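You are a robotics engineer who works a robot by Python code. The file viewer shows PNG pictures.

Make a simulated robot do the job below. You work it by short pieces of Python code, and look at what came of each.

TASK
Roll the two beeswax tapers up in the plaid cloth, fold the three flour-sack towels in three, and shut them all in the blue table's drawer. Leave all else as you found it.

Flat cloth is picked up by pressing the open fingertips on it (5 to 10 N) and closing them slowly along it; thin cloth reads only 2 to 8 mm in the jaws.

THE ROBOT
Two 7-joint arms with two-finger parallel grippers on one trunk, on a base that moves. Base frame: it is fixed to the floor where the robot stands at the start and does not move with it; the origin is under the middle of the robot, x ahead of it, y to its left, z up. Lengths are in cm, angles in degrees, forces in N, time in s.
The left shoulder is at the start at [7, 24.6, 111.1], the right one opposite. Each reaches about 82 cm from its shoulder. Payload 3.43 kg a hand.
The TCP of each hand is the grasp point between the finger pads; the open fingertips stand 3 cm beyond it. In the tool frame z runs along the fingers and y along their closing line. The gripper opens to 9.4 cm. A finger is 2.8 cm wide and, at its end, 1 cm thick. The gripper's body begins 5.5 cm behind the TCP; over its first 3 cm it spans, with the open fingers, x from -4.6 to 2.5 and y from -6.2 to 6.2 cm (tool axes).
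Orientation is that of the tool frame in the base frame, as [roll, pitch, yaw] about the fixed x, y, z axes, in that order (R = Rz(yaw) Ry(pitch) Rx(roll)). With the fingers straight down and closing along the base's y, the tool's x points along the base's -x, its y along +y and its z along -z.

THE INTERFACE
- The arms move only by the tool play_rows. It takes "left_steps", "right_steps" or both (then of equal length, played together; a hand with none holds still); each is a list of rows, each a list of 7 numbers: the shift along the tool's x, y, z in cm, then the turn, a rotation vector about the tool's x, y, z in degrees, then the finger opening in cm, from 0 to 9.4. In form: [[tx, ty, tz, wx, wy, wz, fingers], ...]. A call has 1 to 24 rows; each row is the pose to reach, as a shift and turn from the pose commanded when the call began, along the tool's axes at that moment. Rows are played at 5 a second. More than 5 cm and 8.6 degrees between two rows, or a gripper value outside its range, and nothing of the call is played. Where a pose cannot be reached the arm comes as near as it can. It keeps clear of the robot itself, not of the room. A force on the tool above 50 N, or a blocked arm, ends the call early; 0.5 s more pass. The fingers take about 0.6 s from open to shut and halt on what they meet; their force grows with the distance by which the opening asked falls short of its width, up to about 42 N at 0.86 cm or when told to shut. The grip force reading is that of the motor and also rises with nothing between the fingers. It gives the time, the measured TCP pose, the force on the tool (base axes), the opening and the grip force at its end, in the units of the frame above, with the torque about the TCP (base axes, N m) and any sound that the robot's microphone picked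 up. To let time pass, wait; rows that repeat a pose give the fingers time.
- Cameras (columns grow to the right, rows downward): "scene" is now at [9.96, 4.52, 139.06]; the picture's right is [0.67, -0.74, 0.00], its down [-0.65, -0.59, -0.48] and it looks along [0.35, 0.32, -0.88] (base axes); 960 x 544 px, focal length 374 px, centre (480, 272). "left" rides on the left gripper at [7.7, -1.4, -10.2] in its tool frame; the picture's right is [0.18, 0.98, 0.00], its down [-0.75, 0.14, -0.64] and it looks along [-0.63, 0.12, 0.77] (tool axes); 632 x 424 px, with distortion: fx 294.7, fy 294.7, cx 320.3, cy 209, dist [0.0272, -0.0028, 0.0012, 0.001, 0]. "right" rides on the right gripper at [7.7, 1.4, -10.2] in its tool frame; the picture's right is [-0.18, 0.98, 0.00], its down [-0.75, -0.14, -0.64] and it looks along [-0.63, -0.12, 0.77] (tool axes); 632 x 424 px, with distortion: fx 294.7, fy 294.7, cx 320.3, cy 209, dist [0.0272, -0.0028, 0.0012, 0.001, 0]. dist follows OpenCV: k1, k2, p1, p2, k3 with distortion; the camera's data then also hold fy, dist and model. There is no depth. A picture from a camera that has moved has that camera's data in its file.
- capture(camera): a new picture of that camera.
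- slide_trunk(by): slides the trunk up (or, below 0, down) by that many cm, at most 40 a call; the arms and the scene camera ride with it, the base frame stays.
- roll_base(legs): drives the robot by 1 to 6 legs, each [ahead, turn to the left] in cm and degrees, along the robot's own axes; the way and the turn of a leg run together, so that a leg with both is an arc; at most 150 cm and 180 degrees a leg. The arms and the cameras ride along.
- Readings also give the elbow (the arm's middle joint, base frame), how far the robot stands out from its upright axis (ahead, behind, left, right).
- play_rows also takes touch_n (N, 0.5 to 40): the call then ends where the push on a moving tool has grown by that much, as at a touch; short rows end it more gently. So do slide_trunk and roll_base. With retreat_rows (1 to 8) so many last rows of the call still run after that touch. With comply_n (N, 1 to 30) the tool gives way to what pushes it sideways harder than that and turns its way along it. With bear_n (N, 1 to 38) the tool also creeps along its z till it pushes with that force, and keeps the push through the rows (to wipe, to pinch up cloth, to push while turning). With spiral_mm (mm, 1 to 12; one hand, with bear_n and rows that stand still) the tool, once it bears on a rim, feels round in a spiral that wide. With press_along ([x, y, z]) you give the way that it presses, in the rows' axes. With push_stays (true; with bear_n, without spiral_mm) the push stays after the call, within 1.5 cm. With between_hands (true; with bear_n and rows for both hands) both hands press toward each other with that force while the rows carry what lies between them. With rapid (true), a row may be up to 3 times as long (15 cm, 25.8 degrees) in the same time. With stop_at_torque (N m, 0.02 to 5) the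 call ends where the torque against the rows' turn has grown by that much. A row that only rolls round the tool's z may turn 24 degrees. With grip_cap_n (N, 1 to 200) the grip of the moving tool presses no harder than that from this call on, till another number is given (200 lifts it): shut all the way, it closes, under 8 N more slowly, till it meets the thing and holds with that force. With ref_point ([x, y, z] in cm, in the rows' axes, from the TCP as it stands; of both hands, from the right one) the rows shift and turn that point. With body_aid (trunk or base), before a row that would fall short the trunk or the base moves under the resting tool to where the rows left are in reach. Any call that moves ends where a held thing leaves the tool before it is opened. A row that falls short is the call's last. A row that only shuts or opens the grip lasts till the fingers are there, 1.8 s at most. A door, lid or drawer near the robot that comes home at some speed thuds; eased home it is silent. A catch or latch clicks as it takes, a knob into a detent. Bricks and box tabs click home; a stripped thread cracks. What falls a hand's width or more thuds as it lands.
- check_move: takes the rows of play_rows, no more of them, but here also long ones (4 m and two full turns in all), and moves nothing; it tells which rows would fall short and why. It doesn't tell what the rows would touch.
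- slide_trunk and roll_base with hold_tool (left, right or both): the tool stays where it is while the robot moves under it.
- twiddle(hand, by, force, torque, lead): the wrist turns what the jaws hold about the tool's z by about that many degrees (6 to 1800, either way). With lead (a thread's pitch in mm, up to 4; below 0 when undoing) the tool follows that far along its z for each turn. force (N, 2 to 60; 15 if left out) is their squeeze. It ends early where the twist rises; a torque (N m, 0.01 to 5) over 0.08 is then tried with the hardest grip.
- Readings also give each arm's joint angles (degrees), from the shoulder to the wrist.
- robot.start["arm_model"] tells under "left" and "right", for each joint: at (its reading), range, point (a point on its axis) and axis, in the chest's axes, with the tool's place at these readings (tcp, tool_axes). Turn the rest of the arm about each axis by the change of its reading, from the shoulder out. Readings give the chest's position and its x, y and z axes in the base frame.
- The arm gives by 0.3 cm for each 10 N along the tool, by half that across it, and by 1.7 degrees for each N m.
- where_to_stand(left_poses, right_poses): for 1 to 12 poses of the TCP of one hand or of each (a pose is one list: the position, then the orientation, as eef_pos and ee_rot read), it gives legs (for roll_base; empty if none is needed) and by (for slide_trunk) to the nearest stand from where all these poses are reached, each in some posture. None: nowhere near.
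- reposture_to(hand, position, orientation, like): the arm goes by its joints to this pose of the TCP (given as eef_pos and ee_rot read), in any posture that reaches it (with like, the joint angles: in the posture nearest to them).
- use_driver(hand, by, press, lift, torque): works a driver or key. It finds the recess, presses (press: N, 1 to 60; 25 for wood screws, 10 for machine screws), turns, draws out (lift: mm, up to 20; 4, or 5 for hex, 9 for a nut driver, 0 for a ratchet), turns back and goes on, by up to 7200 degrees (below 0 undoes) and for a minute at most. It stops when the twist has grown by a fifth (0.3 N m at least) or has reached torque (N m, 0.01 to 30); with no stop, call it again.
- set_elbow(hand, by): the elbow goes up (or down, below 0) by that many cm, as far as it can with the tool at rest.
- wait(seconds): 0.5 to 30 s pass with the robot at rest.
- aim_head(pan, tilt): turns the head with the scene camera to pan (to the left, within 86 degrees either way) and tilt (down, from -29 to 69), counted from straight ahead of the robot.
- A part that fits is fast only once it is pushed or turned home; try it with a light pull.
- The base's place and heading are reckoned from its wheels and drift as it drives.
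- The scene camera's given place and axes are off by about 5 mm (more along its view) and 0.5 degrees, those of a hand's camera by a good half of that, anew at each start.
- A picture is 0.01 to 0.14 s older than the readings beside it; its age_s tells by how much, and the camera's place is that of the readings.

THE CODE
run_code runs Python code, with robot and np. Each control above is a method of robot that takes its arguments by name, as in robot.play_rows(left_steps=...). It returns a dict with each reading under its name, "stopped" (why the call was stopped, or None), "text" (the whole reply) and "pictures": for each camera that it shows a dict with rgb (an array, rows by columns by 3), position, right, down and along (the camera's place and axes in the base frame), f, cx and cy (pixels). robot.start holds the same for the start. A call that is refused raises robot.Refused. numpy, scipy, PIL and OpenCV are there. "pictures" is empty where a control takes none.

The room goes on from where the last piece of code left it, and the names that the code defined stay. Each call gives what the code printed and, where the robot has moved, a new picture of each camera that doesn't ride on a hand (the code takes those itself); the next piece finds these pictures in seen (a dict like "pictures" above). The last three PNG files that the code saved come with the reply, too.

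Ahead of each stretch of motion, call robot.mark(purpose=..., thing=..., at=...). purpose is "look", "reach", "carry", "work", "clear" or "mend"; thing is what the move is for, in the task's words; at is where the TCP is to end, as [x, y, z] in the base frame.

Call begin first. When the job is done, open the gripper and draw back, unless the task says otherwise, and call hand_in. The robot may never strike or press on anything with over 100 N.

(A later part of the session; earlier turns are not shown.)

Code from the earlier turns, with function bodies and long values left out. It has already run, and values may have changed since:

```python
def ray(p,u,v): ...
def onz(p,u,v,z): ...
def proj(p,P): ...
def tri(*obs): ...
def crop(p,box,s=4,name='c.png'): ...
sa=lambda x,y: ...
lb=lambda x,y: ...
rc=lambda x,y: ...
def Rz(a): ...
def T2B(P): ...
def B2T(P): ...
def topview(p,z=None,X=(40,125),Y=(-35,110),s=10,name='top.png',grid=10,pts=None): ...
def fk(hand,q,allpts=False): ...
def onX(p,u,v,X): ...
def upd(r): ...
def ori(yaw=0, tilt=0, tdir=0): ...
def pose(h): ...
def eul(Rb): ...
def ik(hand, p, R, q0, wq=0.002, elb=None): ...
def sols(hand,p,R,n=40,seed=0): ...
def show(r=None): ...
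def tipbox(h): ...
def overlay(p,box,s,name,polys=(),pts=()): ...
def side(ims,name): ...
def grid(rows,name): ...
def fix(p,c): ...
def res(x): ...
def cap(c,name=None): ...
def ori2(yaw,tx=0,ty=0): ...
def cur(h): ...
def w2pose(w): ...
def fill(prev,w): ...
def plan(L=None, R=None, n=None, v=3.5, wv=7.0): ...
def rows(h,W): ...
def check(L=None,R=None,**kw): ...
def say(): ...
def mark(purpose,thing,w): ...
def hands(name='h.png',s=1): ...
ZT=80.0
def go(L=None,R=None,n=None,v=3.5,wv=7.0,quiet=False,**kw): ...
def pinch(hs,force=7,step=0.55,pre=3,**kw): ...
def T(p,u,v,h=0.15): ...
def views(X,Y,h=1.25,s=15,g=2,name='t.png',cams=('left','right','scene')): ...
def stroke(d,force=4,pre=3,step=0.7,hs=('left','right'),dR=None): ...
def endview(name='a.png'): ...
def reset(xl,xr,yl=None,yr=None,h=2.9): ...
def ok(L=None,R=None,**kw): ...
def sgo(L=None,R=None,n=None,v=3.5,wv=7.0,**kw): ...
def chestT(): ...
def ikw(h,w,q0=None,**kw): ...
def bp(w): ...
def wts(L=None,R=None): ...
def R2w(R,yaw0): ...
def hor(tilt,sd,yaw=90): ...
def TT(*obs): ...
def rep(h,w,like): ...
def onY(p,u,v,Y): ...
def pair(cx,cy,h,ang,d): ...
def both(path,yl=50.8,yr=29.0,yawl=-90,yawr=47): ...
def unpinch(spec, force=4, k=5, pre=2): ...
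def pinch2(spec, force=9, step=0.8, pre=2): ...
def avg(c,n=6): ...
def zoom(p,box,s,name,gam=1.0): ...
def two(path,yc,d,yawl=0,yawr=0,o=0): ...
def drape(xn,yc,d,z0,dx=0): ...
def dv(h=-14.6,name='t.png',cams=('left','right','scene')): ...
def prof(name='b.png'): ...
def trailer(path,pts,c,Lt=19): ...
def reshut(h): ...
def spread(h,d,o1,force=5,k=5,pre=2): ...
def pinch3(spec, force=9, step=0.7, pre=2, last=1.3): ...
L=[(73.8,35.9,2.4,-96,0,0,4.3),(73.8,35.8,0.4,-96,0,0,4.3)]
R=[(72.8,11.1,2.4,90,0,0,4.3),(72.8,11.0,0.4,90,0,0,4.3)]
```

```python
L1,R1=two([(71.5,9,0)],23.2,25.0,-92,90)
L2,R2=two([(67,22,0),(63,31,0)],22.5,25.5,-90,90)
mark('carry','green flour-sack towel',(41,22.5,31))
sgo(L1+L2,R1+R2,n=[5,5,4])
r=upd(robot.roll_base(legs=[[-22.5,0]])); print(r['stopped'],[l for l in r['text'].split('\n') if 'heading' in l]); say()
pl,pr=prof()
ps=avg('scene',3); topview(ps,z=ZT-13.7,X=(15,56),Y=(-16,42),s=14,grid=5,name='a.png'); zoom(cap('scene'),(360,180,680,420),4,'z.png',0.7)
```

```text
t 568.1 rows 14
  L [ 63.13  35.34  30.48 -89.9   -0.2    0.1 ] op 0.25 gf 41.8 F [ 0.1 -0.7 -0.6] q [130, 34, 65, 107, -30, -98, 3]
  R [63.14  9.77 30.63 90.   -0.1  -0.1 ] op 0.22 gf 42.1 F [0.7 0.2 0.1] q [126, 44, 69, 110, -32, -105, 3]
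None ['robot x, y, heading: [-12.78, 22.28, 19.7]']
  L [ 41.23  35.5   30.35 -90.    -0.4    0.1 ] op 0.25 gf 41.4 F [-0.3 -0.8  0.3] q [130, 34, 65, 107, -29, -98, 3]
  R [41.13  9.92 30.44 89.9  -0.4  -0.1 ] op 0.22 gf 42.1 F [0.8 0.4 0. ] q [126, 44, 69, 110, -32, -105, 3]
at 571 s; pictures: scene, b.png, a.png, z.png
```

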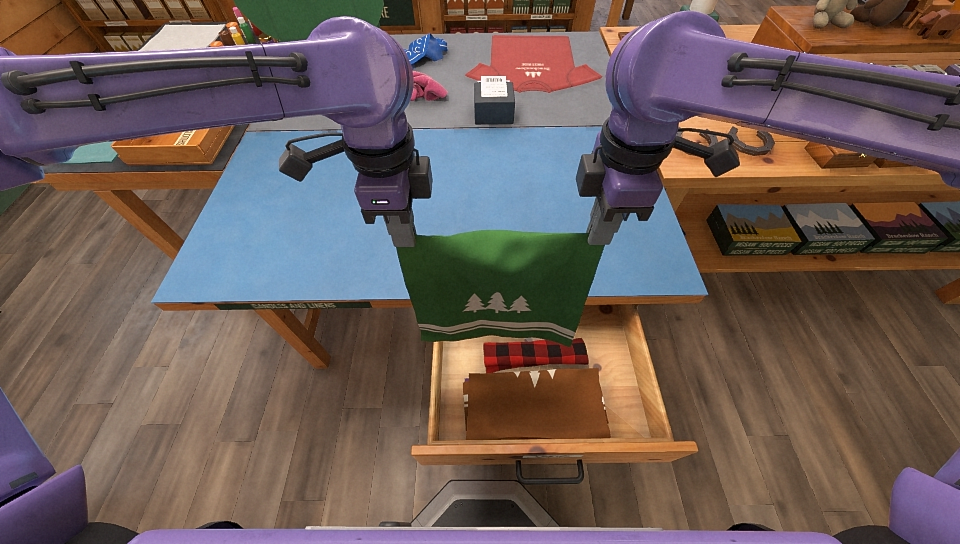

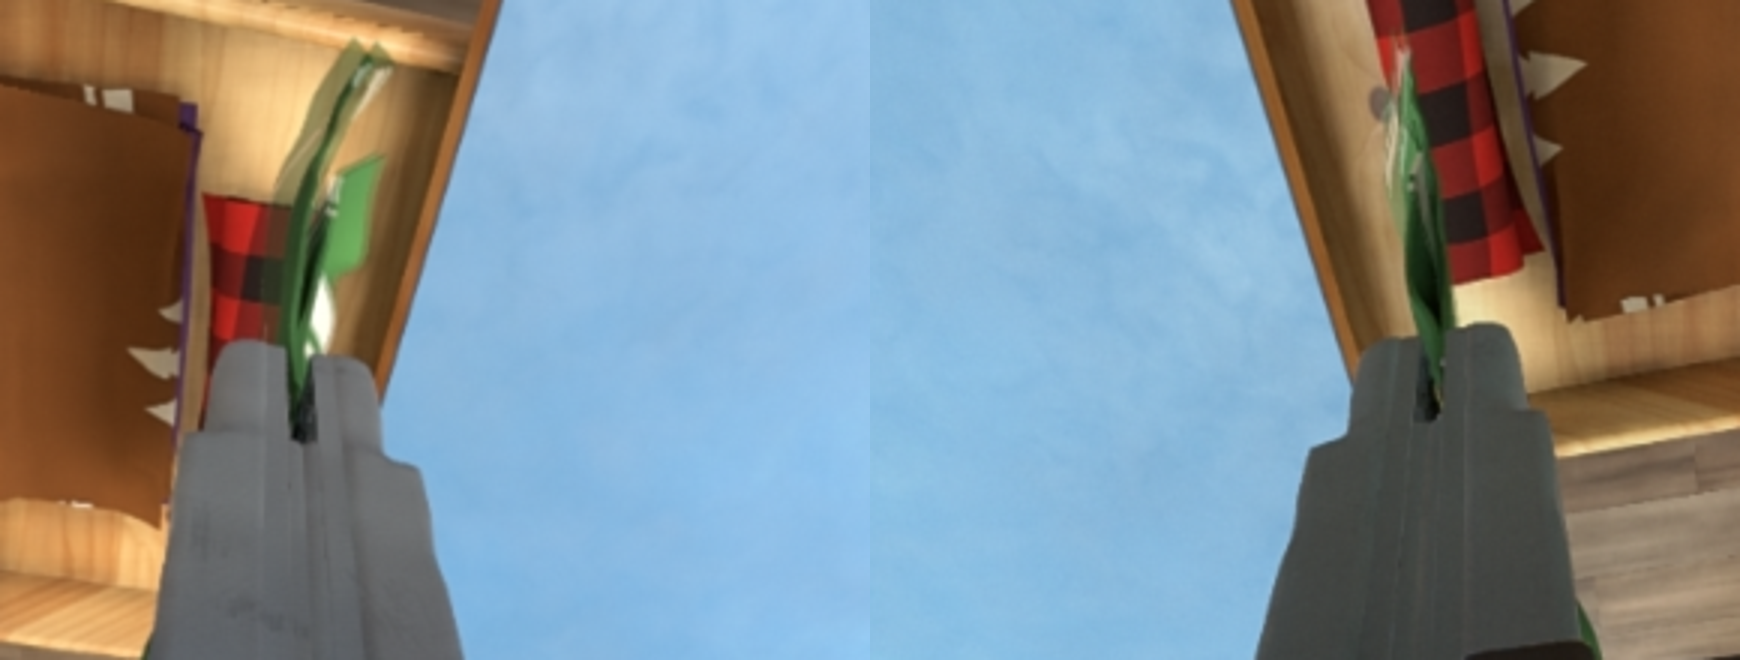

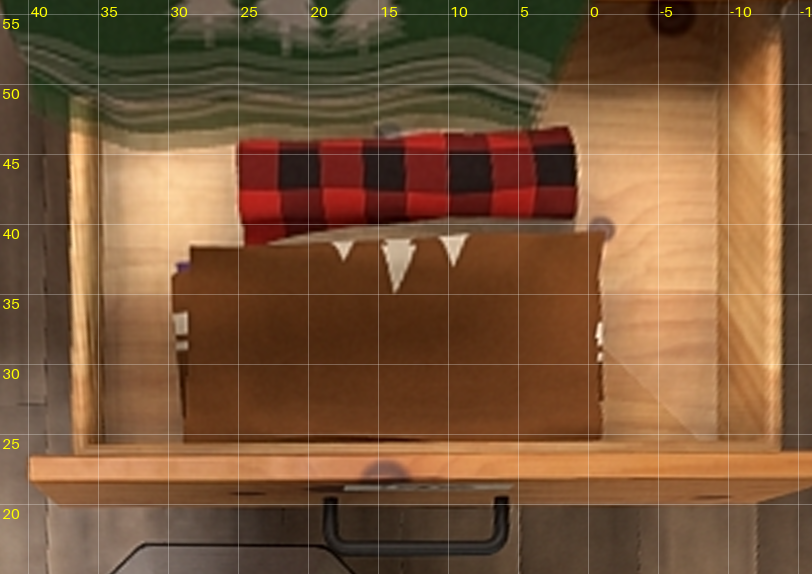

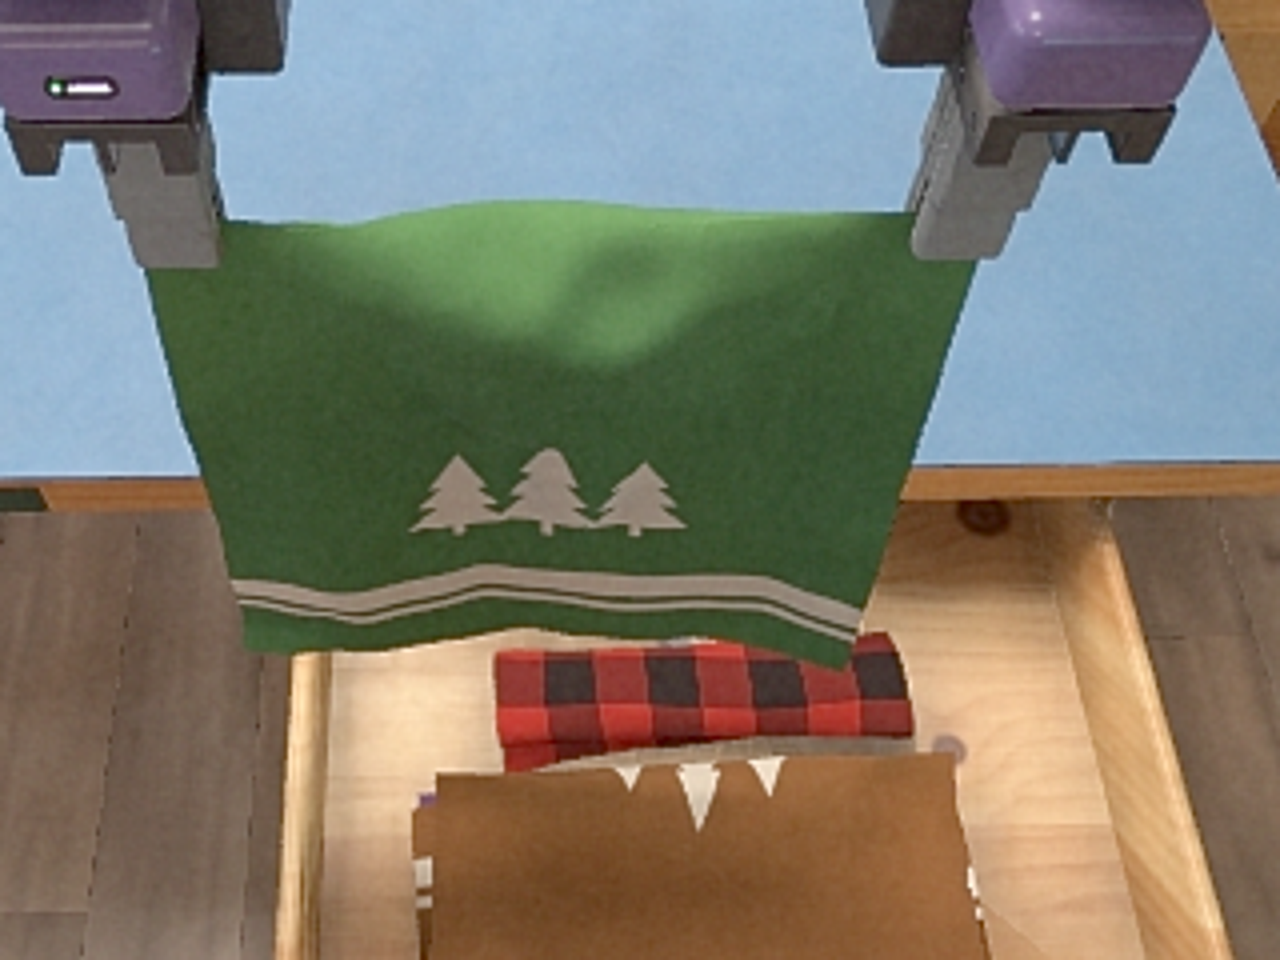

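```python
Z0=-13.6
L,R=two([(42.5,18.3,0),(39.5,15.2,0),(35,12.6,0),(29,9.4,-3),(24.2,7.3,-8)],14.1,26.0,-90,90)
mark('work','green flour-sack towel',(24.2,14.1,7.3))
sgo(L,R,n=[8,3,4,4,5])
dv(h=-13.4); pl,pr=prof()
```

```text
t 576.2 rows 24
  L [ 23.97  27.1    7.4  -90.19  -7.6    0.23] op 0.25 gf 42.0 F [-0.1 -1.  -0.1] q [109, 13, 55, 123, -64, -62, 26]
  R [23.99  1.07  7.38 89.81 -7.7   0.23] op 0.22 gf 41.6 F [ 1.2 -0.1 -0.5] q [103, 76, 50, 141, -76, -88, 1]
at 577 s; pictures: scene, t.png, b.png
```

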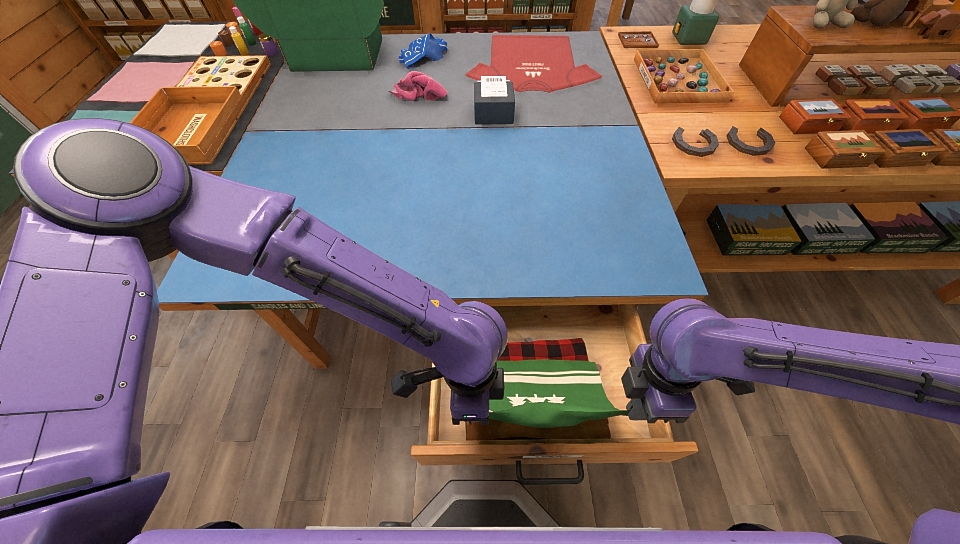

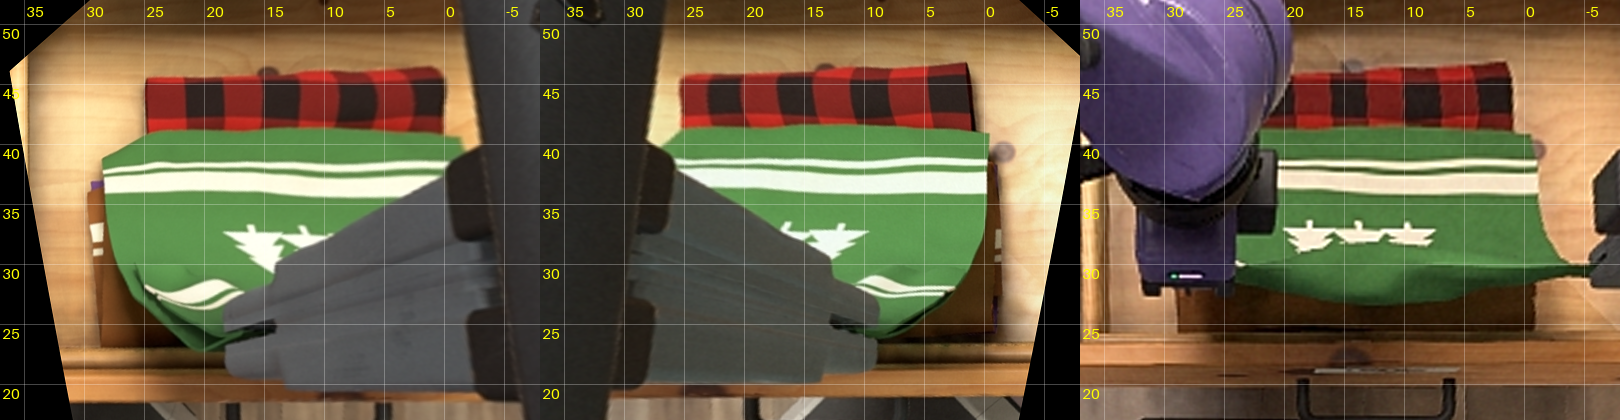

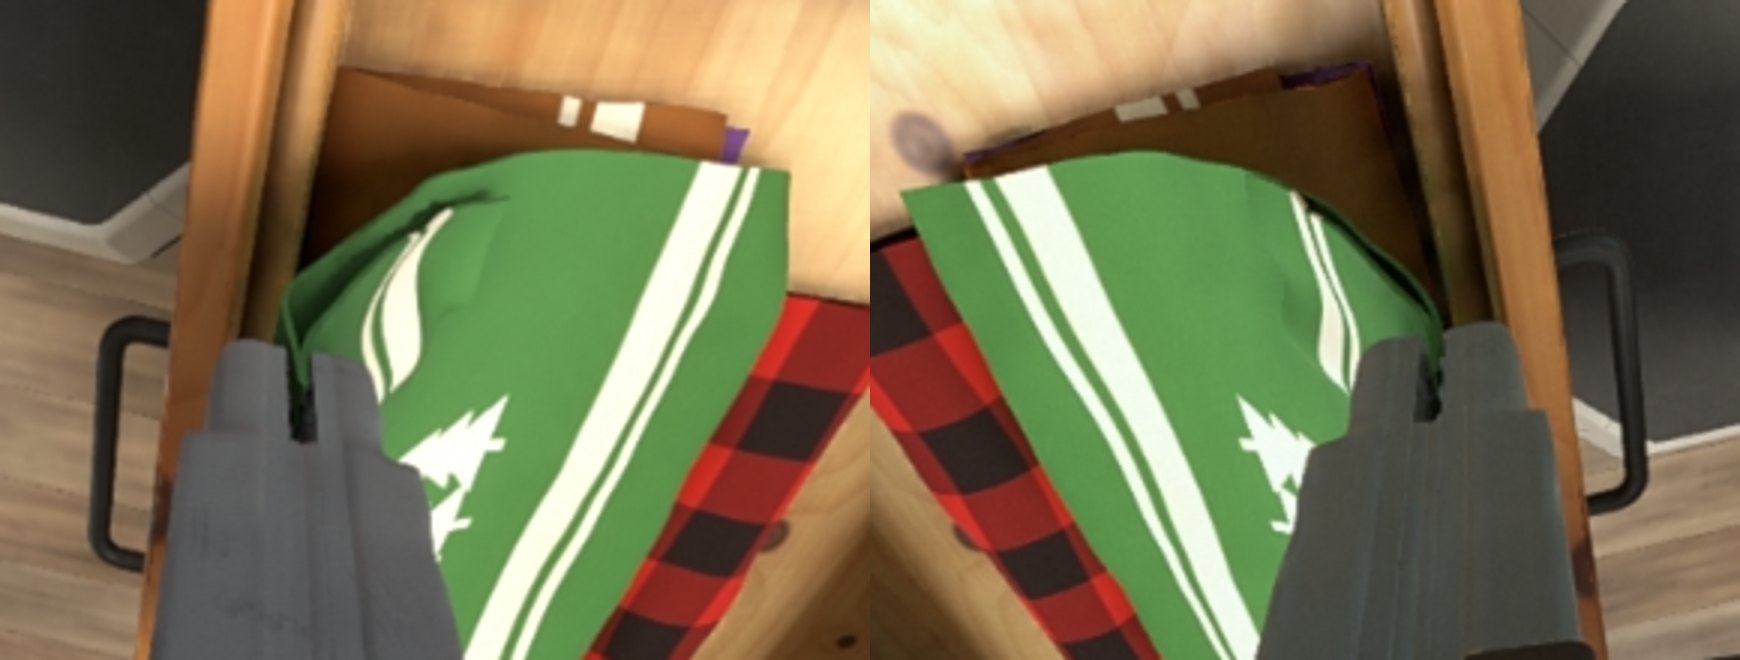

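```python
L,R=two([(21.8,7.5,-14)],14.1,26.0,-90,90)
sgo(L,R,n=[4])
dv(h=-13.4); pl,pr=prof()
```

```text
t 578.0 rows 4
  L [ 21.85  27.14   7.44 -89.91 -14.3   -0.12] op 0.25 gf 42.2 F [ 0.  -0.8 -0.3] q [106, 15, 56, 123, -58, -64, 22]
  R [ 21.82   1.11   7.52  90.08 -14.2   -0.22] op 0.22 gf 42.3 F [ 0.5 -0.2 -0.4] q [104, 74, 49, 140, -69, -90, 0]
at 579 s; pictures: scene, t.png, b.png
```

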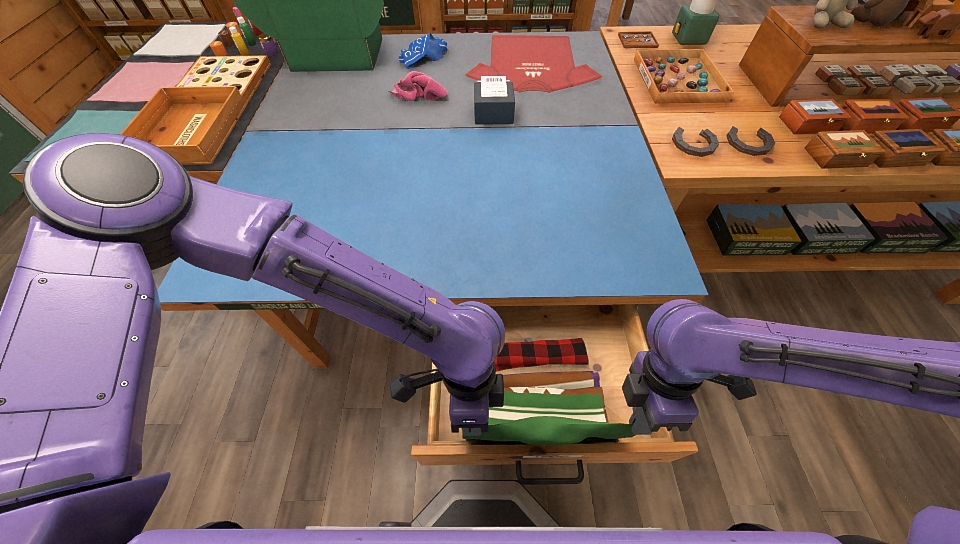

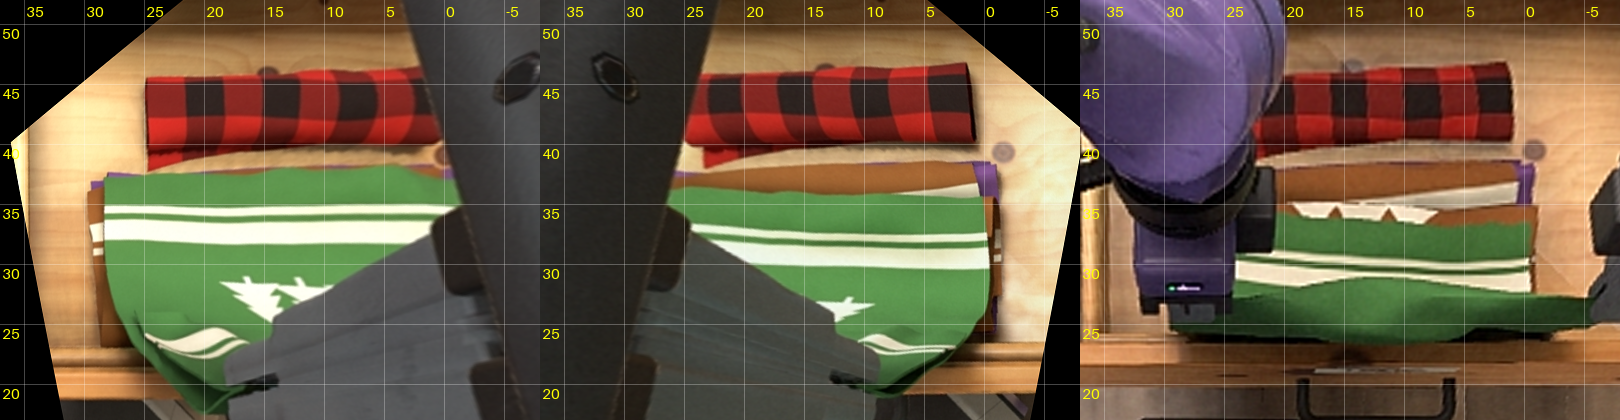

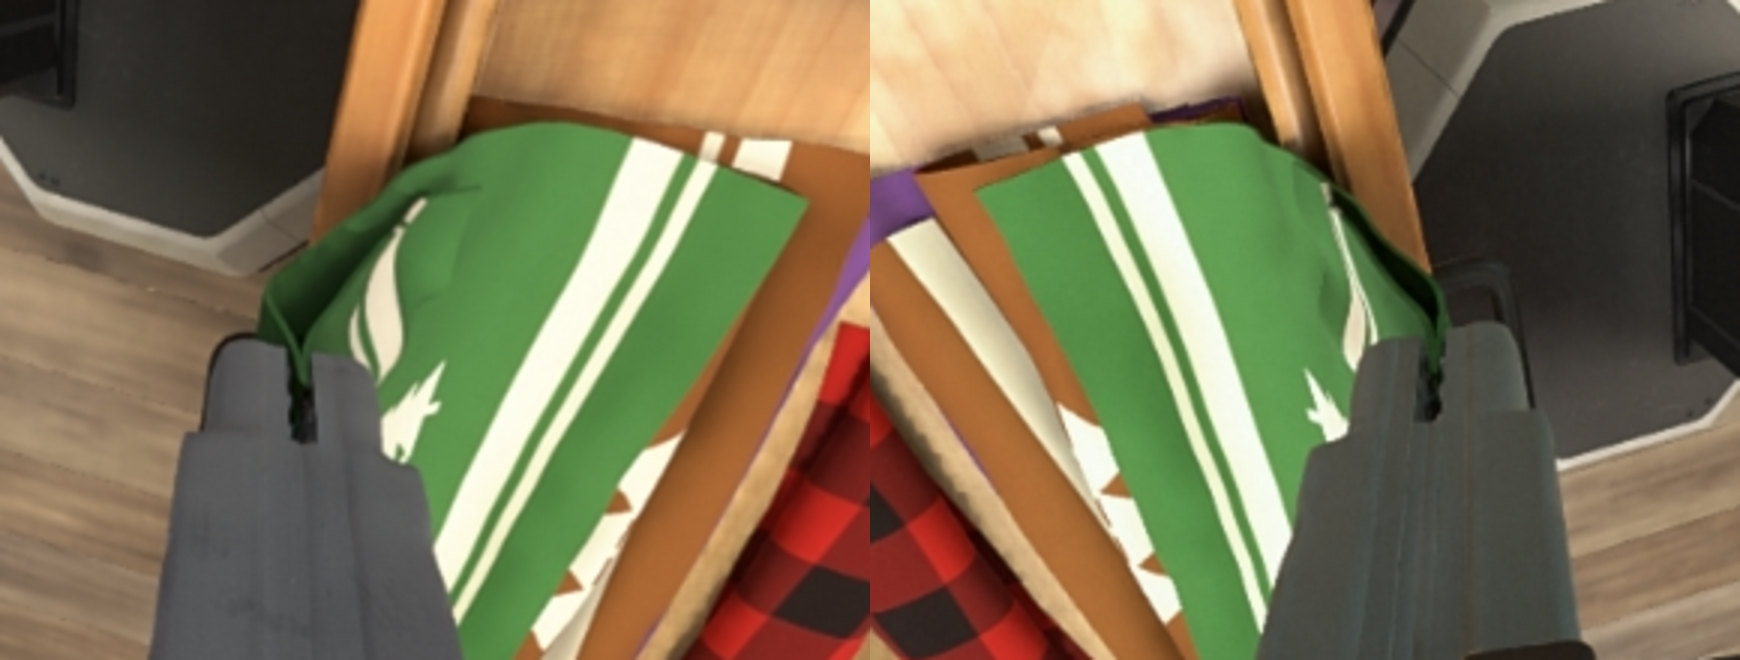

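```python
dv(h=-13.4); hands(s=1.3); zoom(avg('scene',3),(420,320,660,480),5,'z.png',0.75)
```

```text
at 579 s; pictures: t.png, h.png, z.png
```

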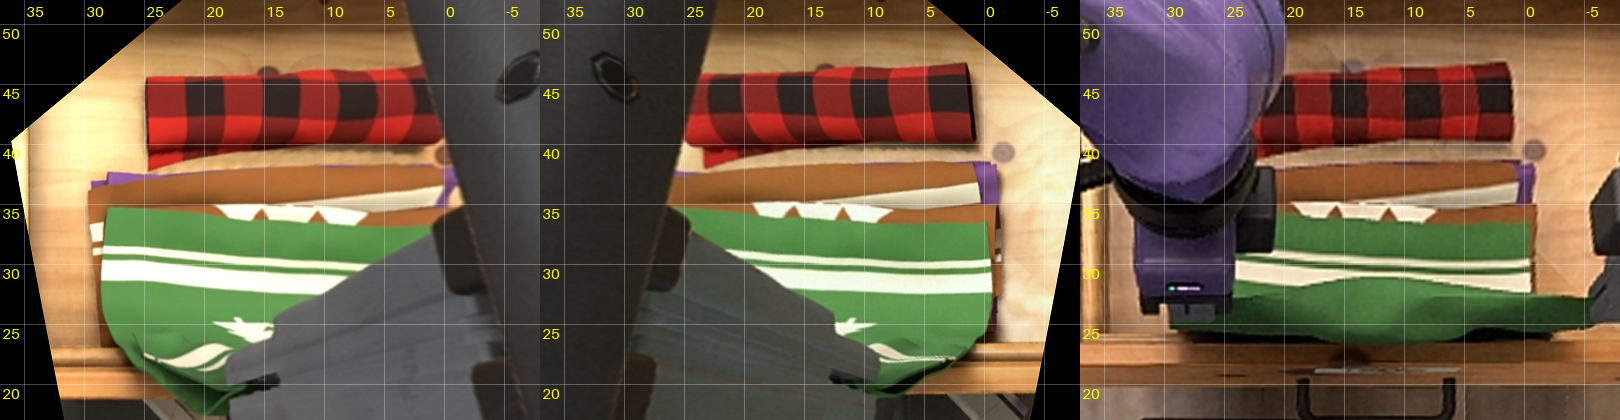

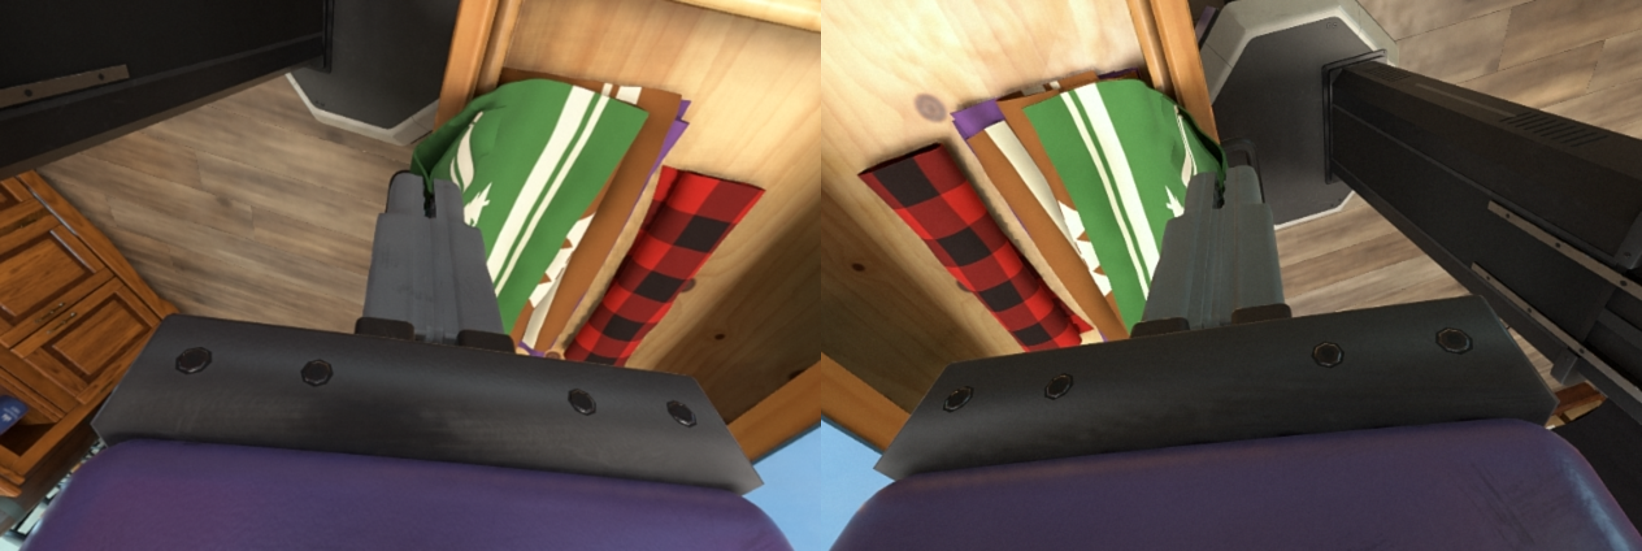

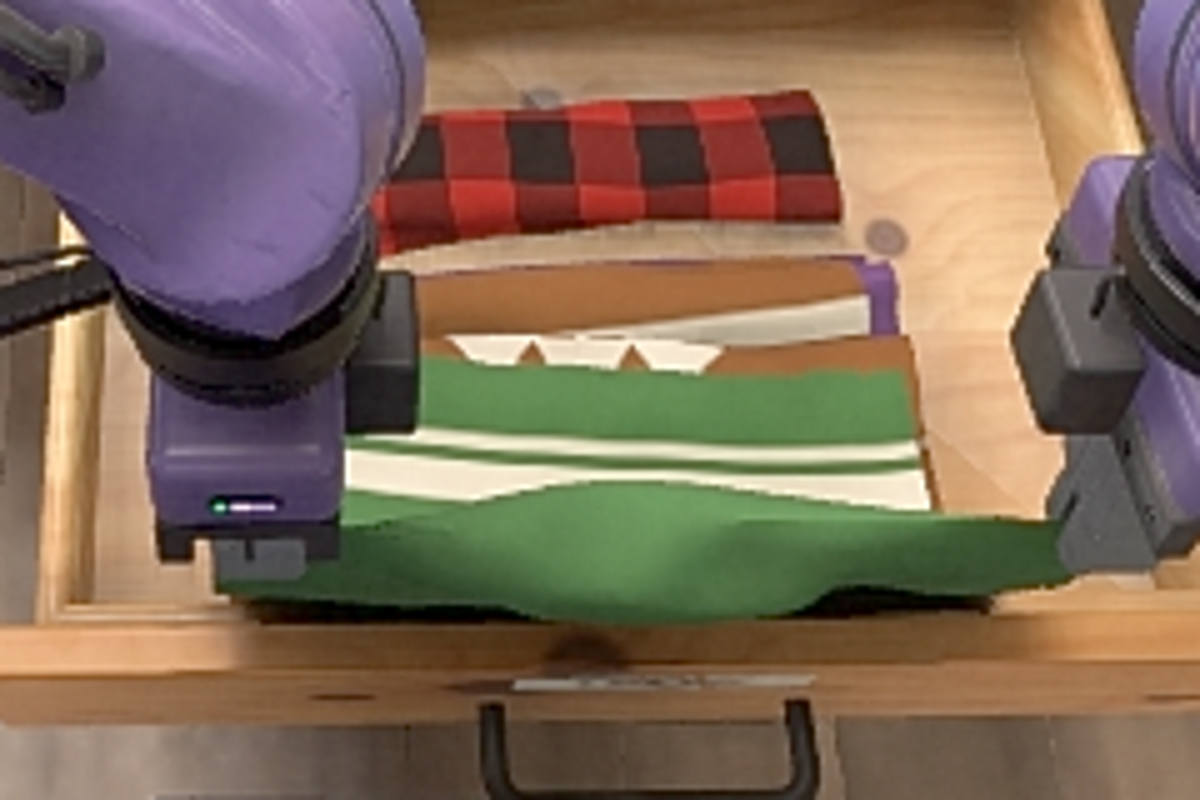

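```python
mark('mend','brown flour-sack towel',(33,14.1,19))
L,R=two([(26,10,-9),(31,14.5,-4),(33,19,-2)],14.1,26.0,-90,90)
sgo(L,R,n=[3,3,3])
dv(h=-13.4); hands(s=1.3)
```

```text
t 581.5 rows 9
  L [ 32.96  27.08  19.07 -90.    -2.2   -0.1 ] op 0.25 gf 41.5 F [-0.1 -1.2 -0.4] q [120, 21, 63, 116, -45, -78, 16]
  R [32.92  1.11 19.03 90.1  -2.   -0.1 ] op 0.22 gf 42.0 F [0.4 0.  0.2] q [118, 71, 61, 132, -52, -100, -1]
at 582 s; pictures: scene, t.png, h.png
```

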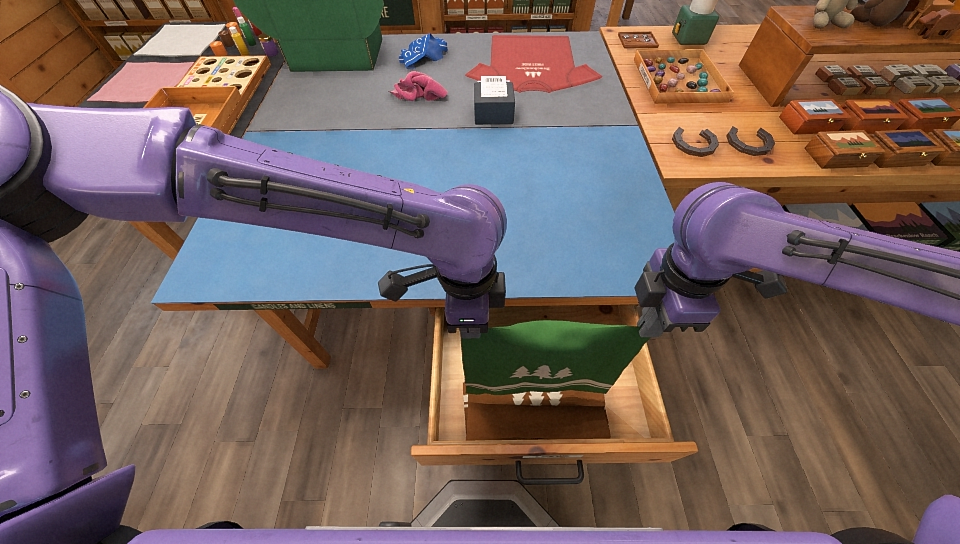

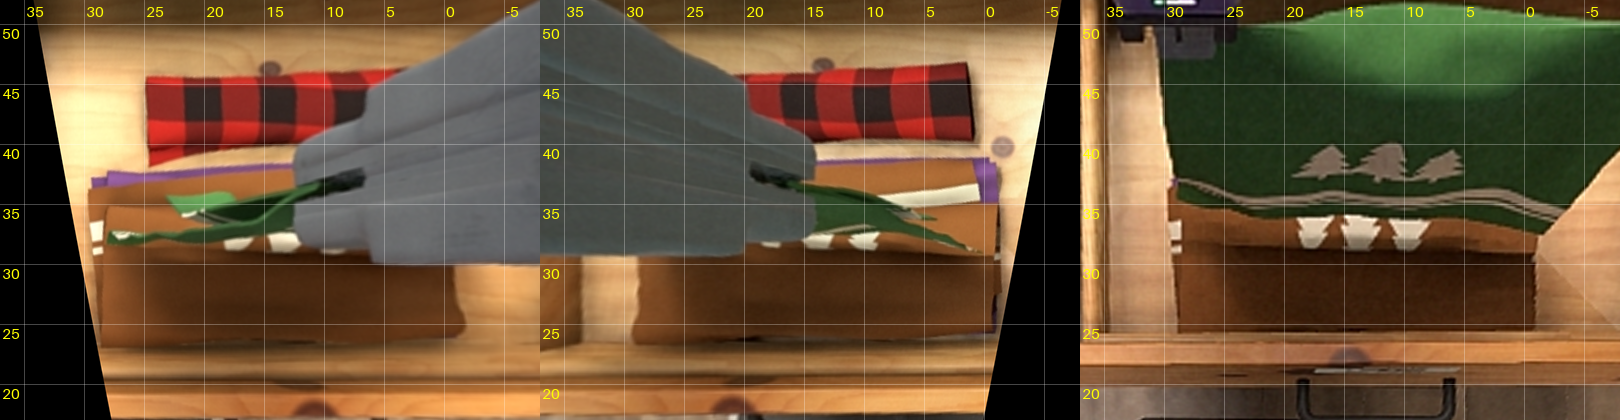

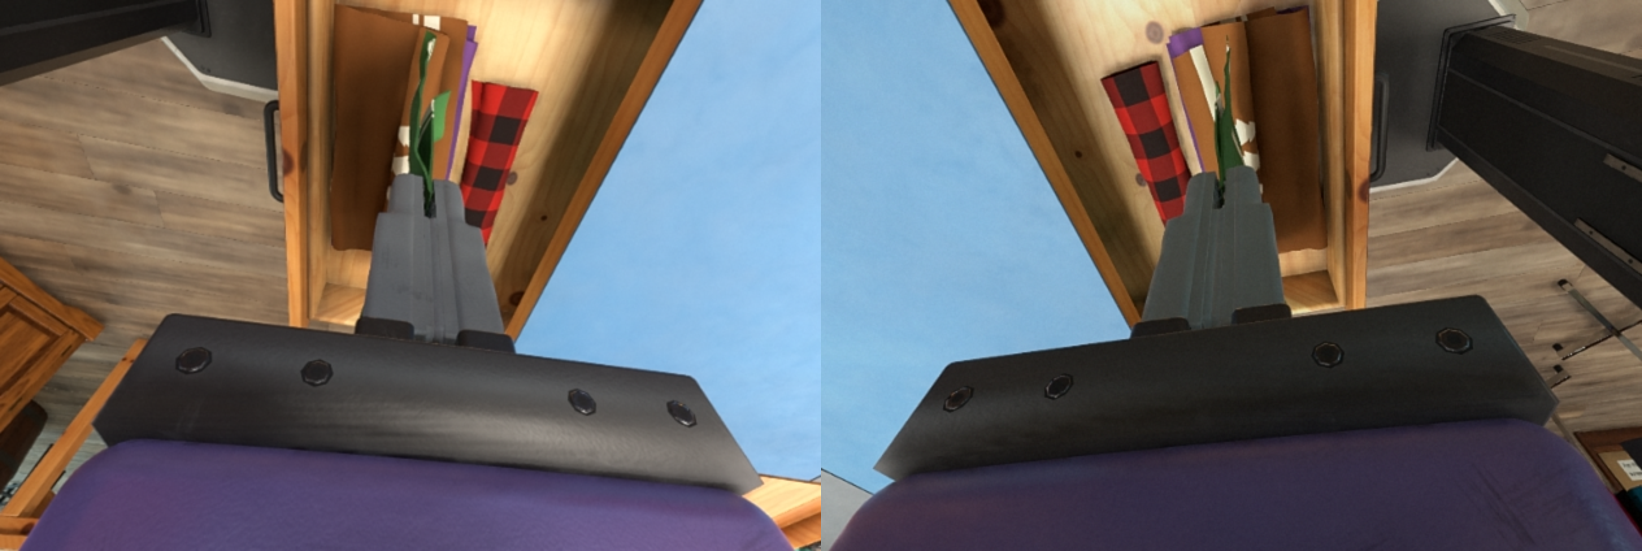

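```python
mark('mend','brown flour-sack towel',(45,14.1,11))
L,R=two([(26,17.5,-12),(28,14,-9),(33.5,11,-3),(40,10.5,0),(45,10.8,4)],14.1,26.0,-90,90)
print(ok(L,R))
sgo(L,R,n=[6,4,5,6,6])
dv(h=-13.4); hands(s=1.3)
```

```text
True
 t 588.9 rows 27
  L [ 45.02  27.06  10.86 -90.1    4.    -0.11] op 0.25 gf 42.0 F [-0.3 -0.8 -0.3] q [107, 14, 58, 94, -58, -72, 3]
  R [45.01  1.06 10.81 90.1   3.8   0.11] op 0.22 gf 42.1 F [-0.   0.4 -0.5] q [102, 55, 62, 108, -68, -82, -15]
at 590 s; pictures: scene, t.png, h.png
```

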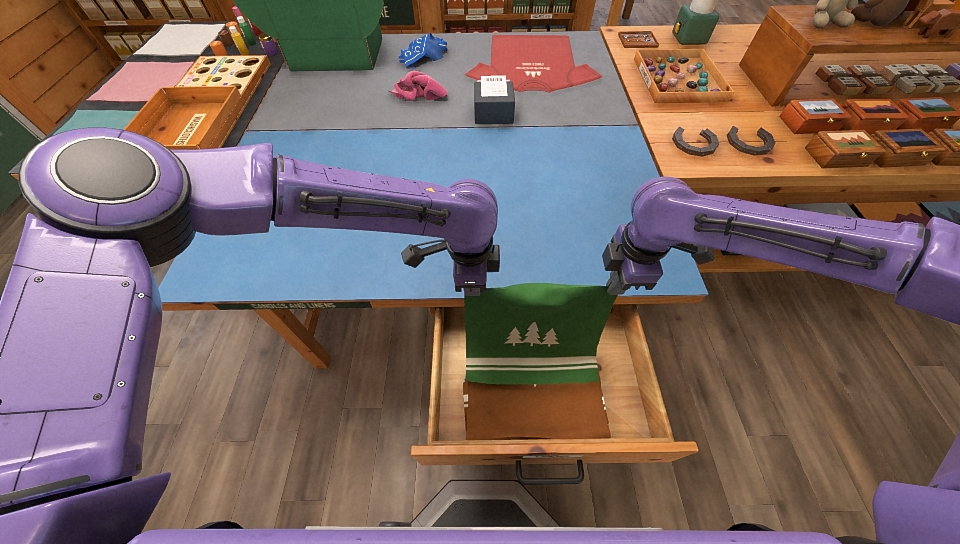

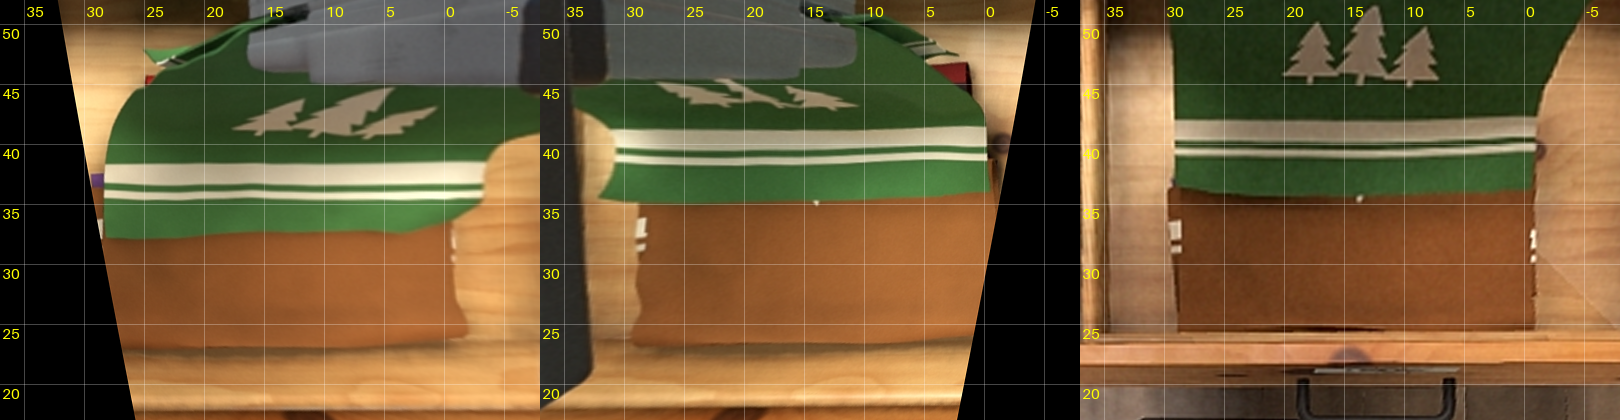

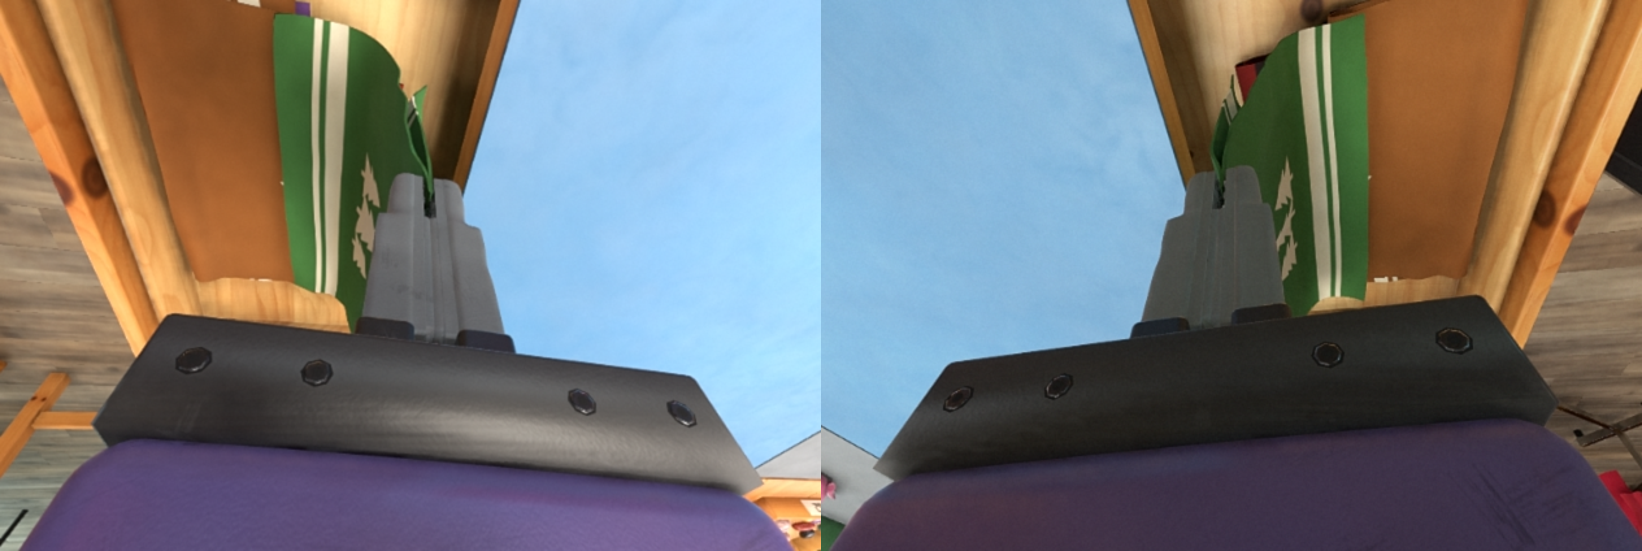

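```python
L,R=two([(44.5,15,3),(43,19,0)],14.1,26.0,-90,90)
sgo(L,R,n=[4,4])
r=upd(robot.wait(seconds=1.0))
dv(h=-13.4); hands(s=1.3)
```

```text
t 592.5 rows 8
  L [ 42.92  27.12  19.02 -89.8    0.1   -0.2 ] op 0.25 gf 42.0 F [-0.1 -0.4 -0.5] q [115, 18, 63, 97, -44, -82, 4]
  R [42.98  1.15 19.02 89.8   0.1   0.1 ] op 0.22 gf 41.7 F [ 0.6  0.3 -0.5] q [112, 58, 64, 112, -52, -95, -11]
at 594 s; pictures: scene, t.png, h.png
```

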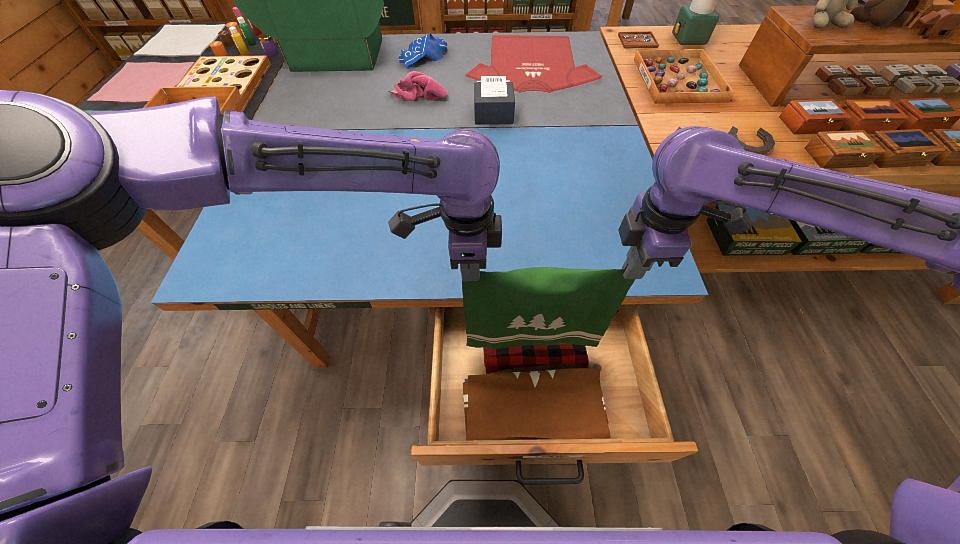

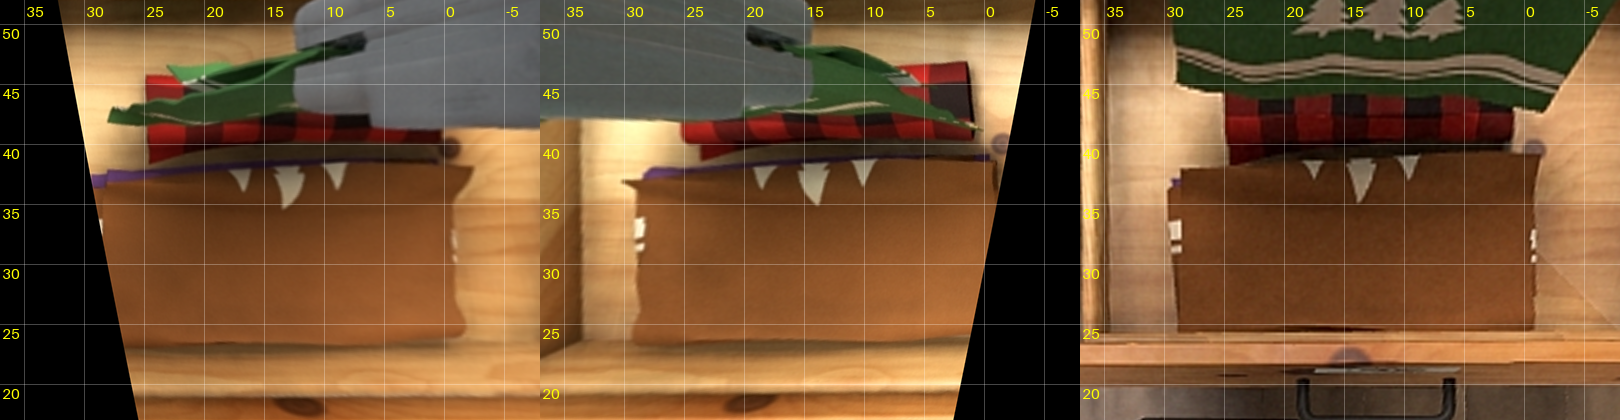

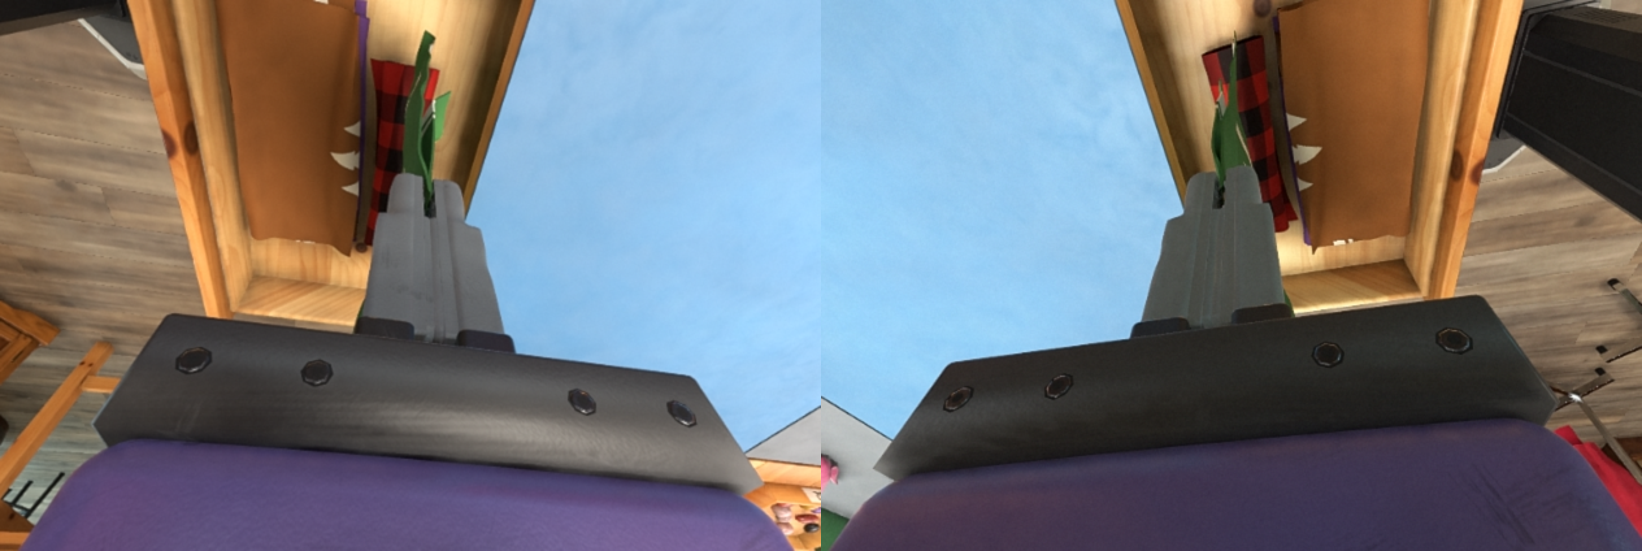

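```python
mark('work','green flour-sack towel',(25.7,13.6,-0.7))
L,R=two([(42,16.6,0),(38.5,14.8,0),(34,13.2,0)],13.6,26.0,-90,90)
sgo(L,R,n=[3,4,5])
r=upd(robot.wait(seconds=0.5))
dv(h=-12.6); pl,pr=prof()
```

```text
t 597.3 rows 12
  L [ 33.94  26.61  13.23 -89.9    0.1   -0.1 ] op 0.25 gf 42.0 F [ 0.4 -0.5 -0.2] q [114, 17, 59, 114, -57, -71, 17]
  R [34.01  0.57 13.16 89.8   0.2   0.1 ] op 0.22 gf 41.8 F [ 1.2  0.6 -0.2] q [111, 70, 57, 131, -67, -90, -5]
at 598 s; pictures: scene, t.png, b.png
```

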